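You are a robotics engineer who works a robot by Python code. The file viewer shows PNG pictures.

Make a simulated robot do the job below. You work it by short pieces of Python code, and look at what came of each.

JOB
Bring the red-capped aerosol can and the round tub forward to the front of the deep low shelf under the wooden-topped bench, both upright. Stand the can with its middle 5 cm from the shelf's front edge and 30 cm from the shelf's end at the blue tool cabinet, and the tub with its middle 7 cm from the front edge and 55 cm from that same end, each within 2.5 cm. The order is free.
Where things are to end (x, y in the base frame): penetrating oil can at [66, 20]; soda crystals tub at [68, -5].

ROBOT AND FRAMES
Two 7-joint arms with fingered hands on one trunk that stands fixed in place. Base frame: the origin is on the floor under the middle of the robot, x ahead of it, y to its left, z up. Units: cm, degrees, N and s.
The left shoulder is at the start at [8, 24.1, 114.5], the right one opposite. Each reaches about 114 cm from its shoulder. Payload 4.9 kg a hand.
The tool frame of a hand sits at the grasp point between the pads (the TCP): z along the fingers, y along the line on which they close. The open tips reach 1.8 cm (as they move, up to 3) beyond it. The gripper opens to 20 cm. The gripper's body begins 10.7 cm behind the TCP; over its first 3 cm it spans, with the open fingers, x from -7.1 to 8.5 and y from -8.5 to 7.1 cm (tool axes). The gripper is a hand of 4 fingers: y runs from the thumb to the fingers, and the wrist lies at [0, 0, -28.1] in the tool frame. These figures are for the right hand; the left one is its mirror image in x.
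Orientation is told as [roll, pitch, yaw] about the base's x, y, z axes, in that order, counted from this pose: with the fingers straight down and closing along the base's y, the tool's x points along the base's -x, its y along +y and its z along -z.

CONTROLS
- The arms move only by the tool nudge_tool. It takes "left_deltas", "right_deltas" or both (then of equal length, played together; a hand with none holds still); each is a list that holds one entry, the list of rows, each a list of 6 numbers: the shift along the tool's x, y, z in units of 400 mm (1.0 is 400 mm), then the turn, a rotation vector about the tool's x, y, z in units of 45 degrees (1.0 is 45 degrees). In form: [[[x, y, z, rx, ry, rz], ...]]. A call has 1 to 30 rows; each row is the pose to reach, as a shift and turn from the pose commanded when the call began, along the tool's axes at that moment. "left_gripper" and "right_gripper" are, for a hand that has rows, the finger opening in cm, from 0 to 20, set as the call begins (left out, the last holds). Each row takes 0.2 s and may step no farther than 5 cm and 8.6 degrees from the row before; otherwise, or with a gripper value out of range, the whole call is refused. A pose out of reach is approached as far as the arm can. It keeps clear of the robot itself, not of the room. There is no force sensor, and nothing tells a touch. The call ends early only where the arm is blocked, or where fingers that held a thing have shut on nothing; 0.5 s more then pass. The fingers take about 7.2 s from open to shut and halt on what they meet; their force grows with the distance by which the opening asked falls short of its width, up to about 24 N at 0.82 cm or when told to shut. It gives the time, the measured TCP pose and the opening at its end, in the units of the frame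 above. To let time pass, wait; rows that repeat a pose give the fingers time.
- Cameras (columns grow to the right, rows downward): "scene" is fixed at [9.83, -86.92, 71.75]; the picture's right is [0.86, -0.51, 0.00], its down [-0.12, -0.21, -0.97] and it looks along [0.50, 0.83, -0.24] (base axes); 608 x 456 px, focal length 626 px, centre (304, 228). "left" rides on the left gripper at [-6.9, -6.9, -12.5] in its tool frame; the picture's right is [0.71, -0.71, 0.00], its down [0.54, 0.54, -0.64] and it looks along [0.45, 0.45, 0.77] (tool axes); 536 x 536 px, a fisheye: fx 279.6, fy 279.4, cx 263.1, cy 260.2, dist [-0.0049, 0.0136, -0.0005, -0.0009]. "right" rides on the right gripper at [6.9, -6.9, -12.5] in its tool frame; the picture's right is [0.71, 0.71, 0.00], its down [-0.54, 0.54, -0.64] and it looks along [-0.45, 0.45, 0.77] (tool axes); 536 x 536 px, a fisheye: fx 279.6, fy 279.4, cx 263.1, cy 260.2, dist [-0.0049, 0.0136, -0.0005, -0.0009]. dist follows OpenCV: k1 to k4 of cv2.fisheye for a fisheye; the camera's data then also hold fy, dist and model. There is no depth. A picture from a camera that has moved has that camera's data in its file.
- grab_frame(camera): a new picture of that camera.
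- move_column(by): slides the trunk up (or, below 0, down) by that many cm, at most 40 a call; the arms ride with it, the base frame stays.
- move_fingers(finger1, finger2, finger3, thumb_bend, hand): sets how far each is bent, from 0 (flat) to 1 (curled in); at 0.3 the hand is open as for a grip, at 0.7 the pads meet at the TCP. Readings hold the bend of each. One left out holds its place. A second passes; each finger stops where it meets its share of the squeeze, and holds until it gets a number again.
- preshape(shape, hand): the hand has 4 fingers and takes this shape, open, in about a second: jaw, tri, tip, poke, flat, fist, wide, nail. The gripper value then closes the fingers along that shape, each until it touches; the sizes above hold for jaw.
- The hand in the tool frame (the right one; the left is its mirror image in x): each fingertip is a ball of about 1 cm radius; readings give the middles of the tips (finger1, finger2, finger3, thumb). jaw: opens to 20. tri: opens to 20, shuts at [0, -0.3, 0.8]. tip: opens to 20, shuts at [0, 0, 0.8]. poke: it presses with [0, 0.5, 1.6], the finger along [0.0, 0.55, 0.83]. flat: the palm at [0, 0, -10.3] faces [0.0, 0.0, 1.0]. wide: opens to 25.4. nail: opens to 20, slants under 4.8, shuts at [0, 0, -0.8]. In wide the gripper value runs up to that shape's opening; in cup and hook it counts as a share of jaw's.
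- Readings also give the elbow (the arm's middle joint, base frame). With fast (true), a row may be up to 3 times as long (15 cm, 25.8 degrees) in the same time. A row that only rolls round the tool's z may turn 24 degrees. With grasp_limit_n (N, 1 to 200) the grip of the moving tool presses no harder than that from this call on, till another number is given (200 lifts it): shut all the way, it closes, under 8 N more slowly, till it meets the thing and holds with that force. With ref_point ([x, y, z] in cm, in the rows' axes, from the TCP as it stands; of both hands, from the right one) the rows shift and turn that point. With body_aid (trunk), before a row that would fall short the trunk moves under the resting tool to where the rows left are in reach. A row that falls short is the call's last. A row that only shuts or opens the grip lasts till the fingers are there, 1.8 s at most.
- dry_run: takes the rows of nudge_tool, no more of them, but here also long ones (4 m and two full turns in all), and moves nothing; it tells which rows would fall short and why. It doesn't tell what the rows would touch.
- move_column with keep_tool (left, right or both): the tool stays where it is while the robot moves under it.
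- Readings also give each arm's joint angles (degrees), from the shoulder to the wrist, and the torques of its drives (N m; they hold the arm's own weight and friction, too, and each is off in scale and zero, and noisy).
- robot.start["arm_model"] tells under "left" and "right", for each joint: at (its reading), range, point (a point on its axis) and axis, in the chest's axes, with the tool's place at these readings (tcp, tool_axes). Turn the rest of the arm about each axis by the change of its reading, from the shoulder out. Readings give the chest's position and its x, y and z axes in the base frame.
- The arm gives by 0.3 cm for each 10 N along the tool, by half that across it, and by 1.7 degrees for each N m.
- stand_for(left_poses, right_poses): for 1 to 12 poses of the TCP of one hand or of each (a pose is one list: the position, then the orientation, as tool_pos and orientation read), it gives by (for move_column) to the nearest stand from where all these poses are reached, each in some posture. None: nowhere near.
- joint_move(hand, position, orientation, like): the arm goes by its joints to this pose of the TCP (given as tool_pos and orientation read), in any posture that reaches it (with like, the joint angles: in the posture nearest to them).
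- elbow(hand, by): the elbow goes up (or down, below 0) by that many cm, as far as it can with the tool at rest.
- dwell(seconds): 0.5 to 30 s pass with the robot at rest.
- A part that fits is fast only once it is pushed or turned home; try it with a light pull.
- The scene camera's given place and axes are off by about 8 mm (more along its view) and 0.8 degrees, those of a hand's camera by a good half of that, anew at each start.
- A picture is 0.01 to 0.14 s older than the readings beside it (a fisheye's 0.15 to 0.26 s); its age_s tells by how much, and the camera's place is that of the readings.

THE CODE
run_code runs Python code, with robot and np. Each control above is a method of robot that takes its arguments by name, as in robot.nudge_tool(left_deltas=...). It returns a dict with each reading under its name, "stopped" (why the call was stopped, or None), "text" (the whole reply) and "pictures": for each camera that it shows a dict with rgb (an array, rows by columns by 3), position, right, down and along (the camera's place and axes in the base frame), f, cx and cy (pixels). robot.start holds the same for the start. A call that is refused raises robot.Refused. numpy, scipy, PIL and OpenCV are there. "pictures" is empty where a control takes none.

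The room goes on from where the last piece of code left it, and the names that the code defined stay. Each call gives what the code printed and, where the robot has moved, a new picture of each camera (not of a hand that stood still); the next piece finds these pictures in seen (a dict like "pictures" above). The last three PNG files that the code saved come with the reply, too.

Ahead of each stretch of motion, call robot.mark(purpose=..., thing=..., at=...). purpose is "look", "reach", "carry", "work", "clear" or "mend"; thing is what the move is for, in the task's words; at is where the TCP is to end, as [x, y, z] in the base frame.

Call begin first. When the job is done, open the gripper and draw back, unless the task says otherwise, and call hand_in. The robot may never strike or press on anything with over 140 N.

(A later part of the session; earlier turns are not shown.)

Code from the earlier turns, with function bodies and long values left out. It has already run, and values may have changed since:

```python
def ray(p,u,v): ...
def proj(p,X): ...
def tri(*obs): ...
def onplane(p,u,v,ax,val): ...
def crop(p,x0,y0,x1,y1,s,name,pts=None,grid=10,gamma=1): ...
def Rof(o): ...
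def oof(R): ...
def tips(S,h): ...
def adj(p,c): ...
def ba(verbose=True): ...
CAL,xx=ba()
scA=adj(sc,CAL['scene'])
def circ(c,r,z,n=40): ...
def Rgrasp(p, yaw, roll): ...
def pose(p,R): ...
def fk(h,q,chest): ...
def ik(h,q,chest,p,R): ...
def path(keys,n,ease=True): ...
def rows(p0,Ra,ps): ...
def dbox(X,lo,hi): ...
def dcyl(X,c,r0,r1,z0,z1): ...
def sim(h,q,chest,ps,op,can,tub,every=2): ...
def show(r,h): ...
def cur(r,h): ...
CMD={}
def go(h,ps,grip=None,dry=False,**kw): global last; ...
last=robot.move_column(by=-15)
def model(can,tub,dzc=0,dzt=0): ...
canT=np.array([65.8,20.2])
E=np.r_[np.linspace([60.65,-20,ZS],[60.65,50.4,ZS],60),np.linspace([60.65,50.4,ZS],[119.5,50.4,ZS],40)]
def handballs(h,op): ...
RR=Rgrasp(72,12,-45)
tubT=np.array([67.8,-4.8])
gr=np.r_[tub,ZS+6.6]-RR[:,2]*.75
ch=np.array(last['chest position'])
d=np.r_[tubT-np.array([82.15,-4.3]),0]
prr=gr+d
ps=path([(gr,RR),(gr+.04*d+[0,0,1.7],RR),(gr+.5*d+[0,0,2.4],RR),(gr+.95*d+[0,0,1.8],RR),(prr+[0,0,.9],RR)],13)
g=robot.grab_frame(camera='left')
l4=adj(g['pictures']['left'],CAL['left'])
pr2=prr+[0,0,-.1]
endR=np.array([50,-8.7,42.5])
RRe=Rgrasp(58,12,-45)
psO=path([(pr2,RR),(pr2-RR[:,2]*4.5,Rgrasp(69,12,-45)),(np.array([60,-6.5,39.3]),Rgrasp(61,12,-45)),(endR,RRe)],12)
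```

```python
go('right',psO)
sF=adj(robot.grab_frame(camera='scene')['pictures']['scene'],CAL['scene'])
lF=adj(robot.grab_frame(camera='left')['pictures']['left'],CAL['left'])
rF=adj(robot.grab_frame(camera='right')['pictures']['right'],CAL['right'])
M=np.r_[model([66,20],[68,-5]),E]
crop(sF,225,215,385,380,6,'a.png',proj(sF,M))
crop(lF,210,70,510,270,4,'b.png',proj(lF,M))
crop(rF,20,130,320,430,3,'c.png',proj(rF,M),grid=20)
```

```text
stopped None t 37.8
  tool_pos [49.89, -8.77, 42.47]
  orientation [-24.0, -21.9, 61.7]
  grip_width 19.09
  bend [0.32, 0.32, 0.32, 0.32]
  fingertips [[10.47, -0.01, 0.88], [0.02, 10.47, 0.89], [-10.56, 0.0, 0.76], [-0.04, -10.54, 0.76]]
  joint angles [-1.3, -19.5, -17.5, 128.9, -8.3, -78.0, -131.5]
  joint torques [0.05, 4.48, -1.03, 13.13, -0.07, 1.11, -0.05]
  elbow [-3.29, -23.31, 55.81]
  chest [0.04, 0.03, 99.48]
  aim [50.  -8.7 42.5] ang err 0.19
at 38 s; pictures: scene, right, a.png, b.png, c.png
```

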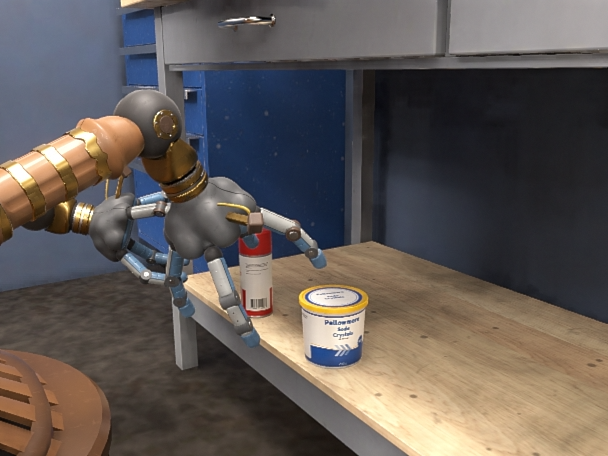

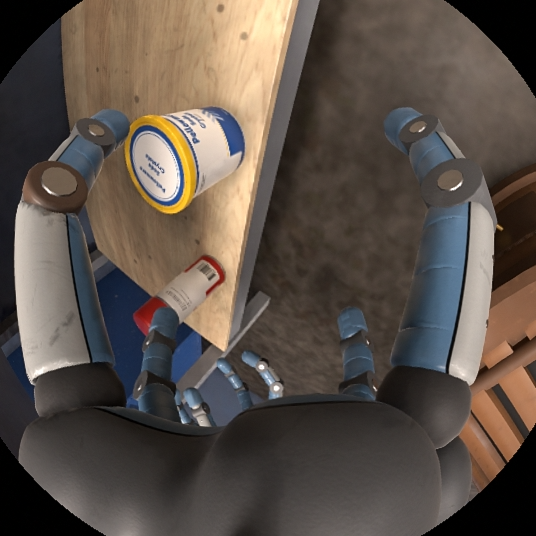

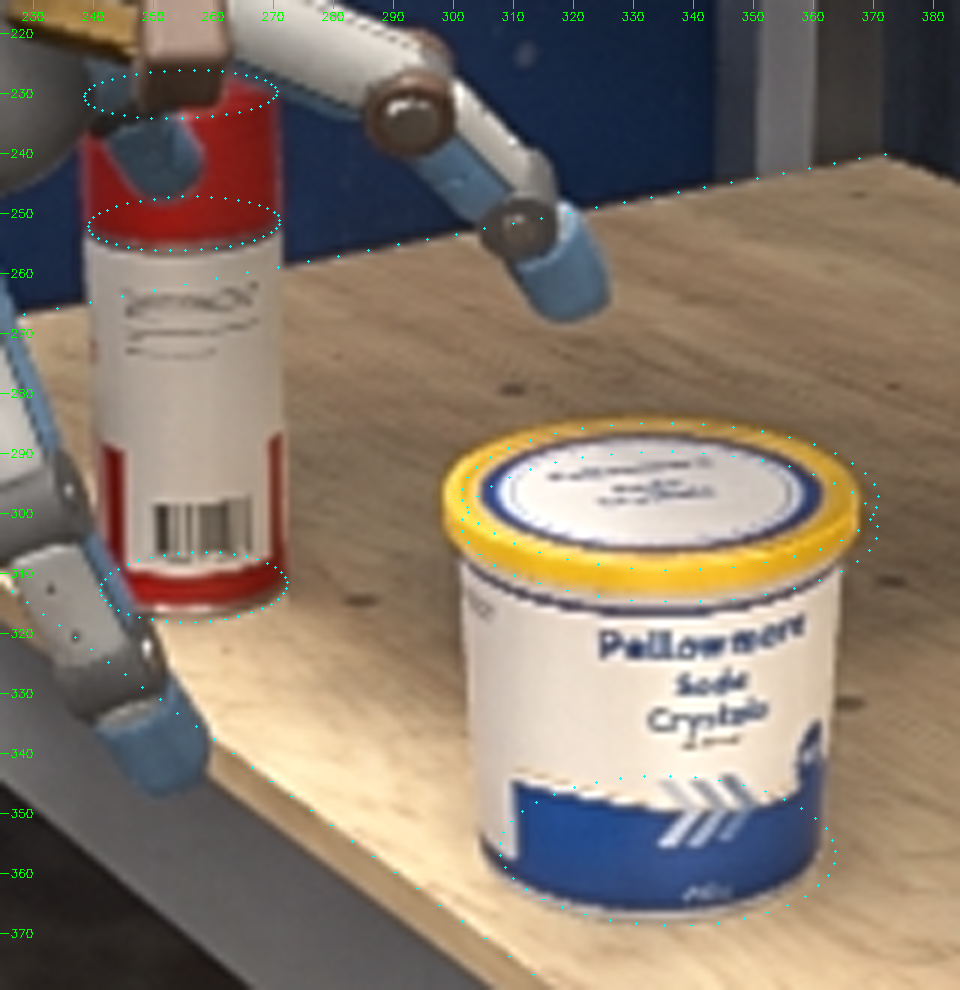

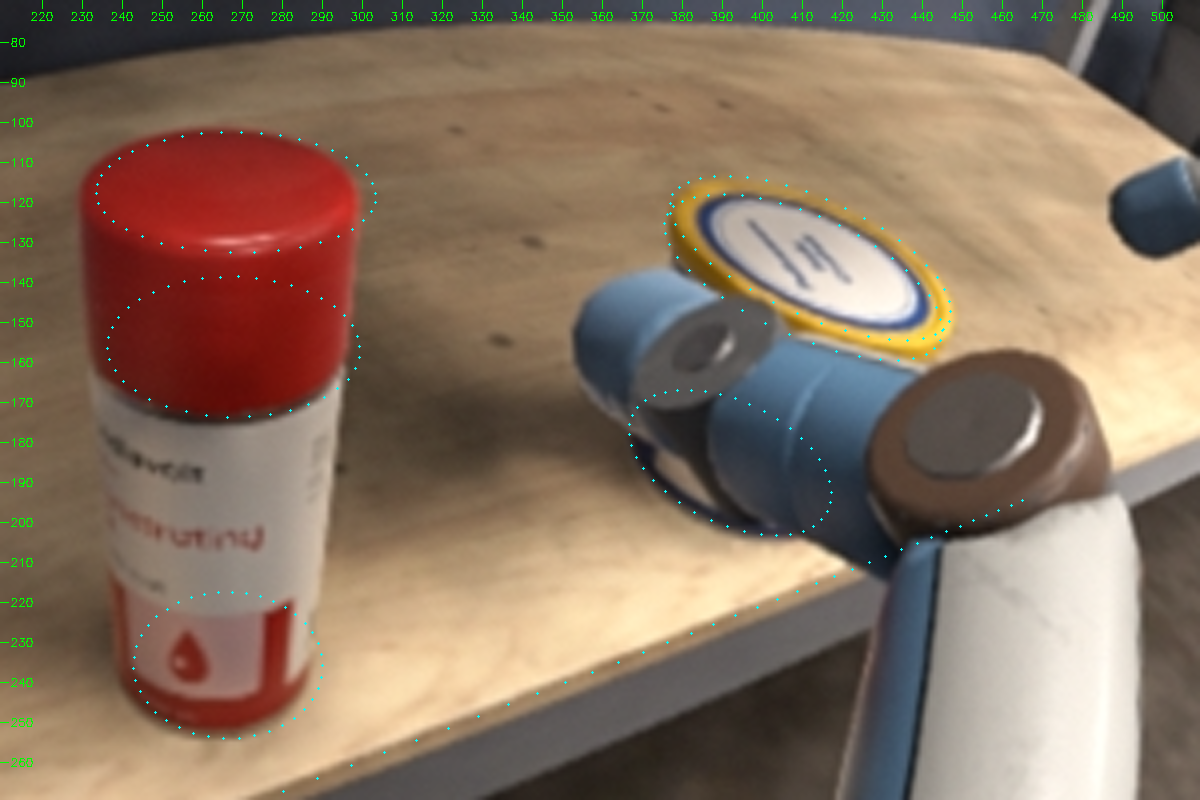

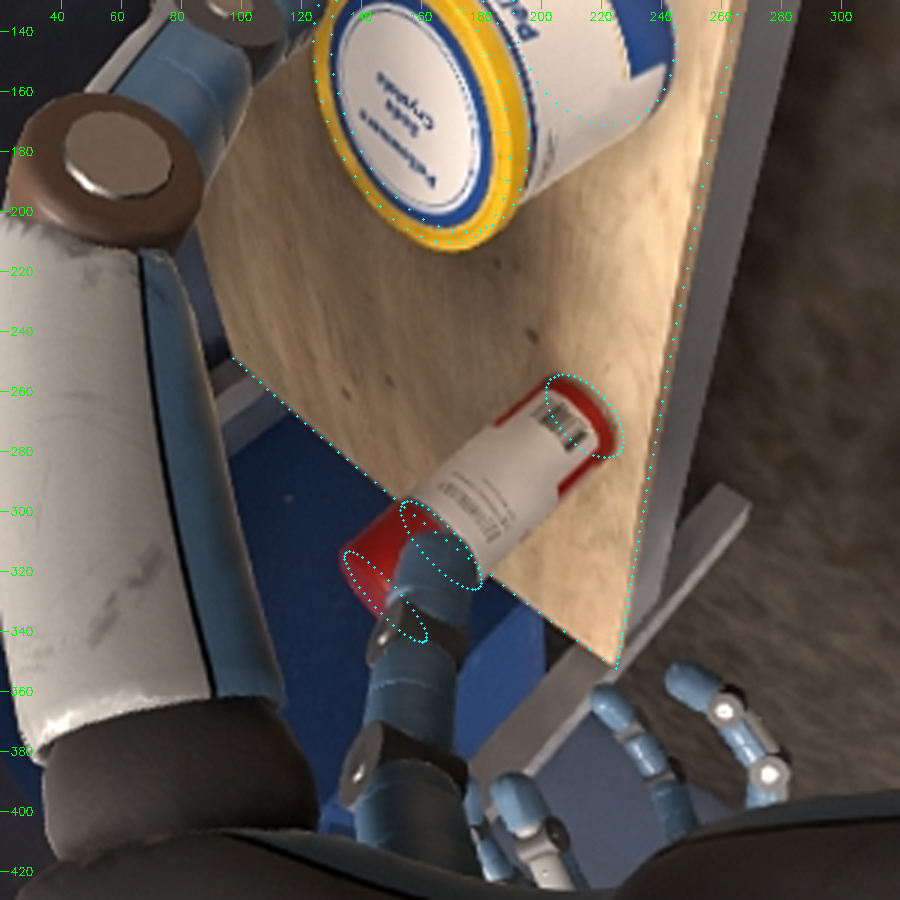

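Request:
hand_in()

```text
Handed in.
```

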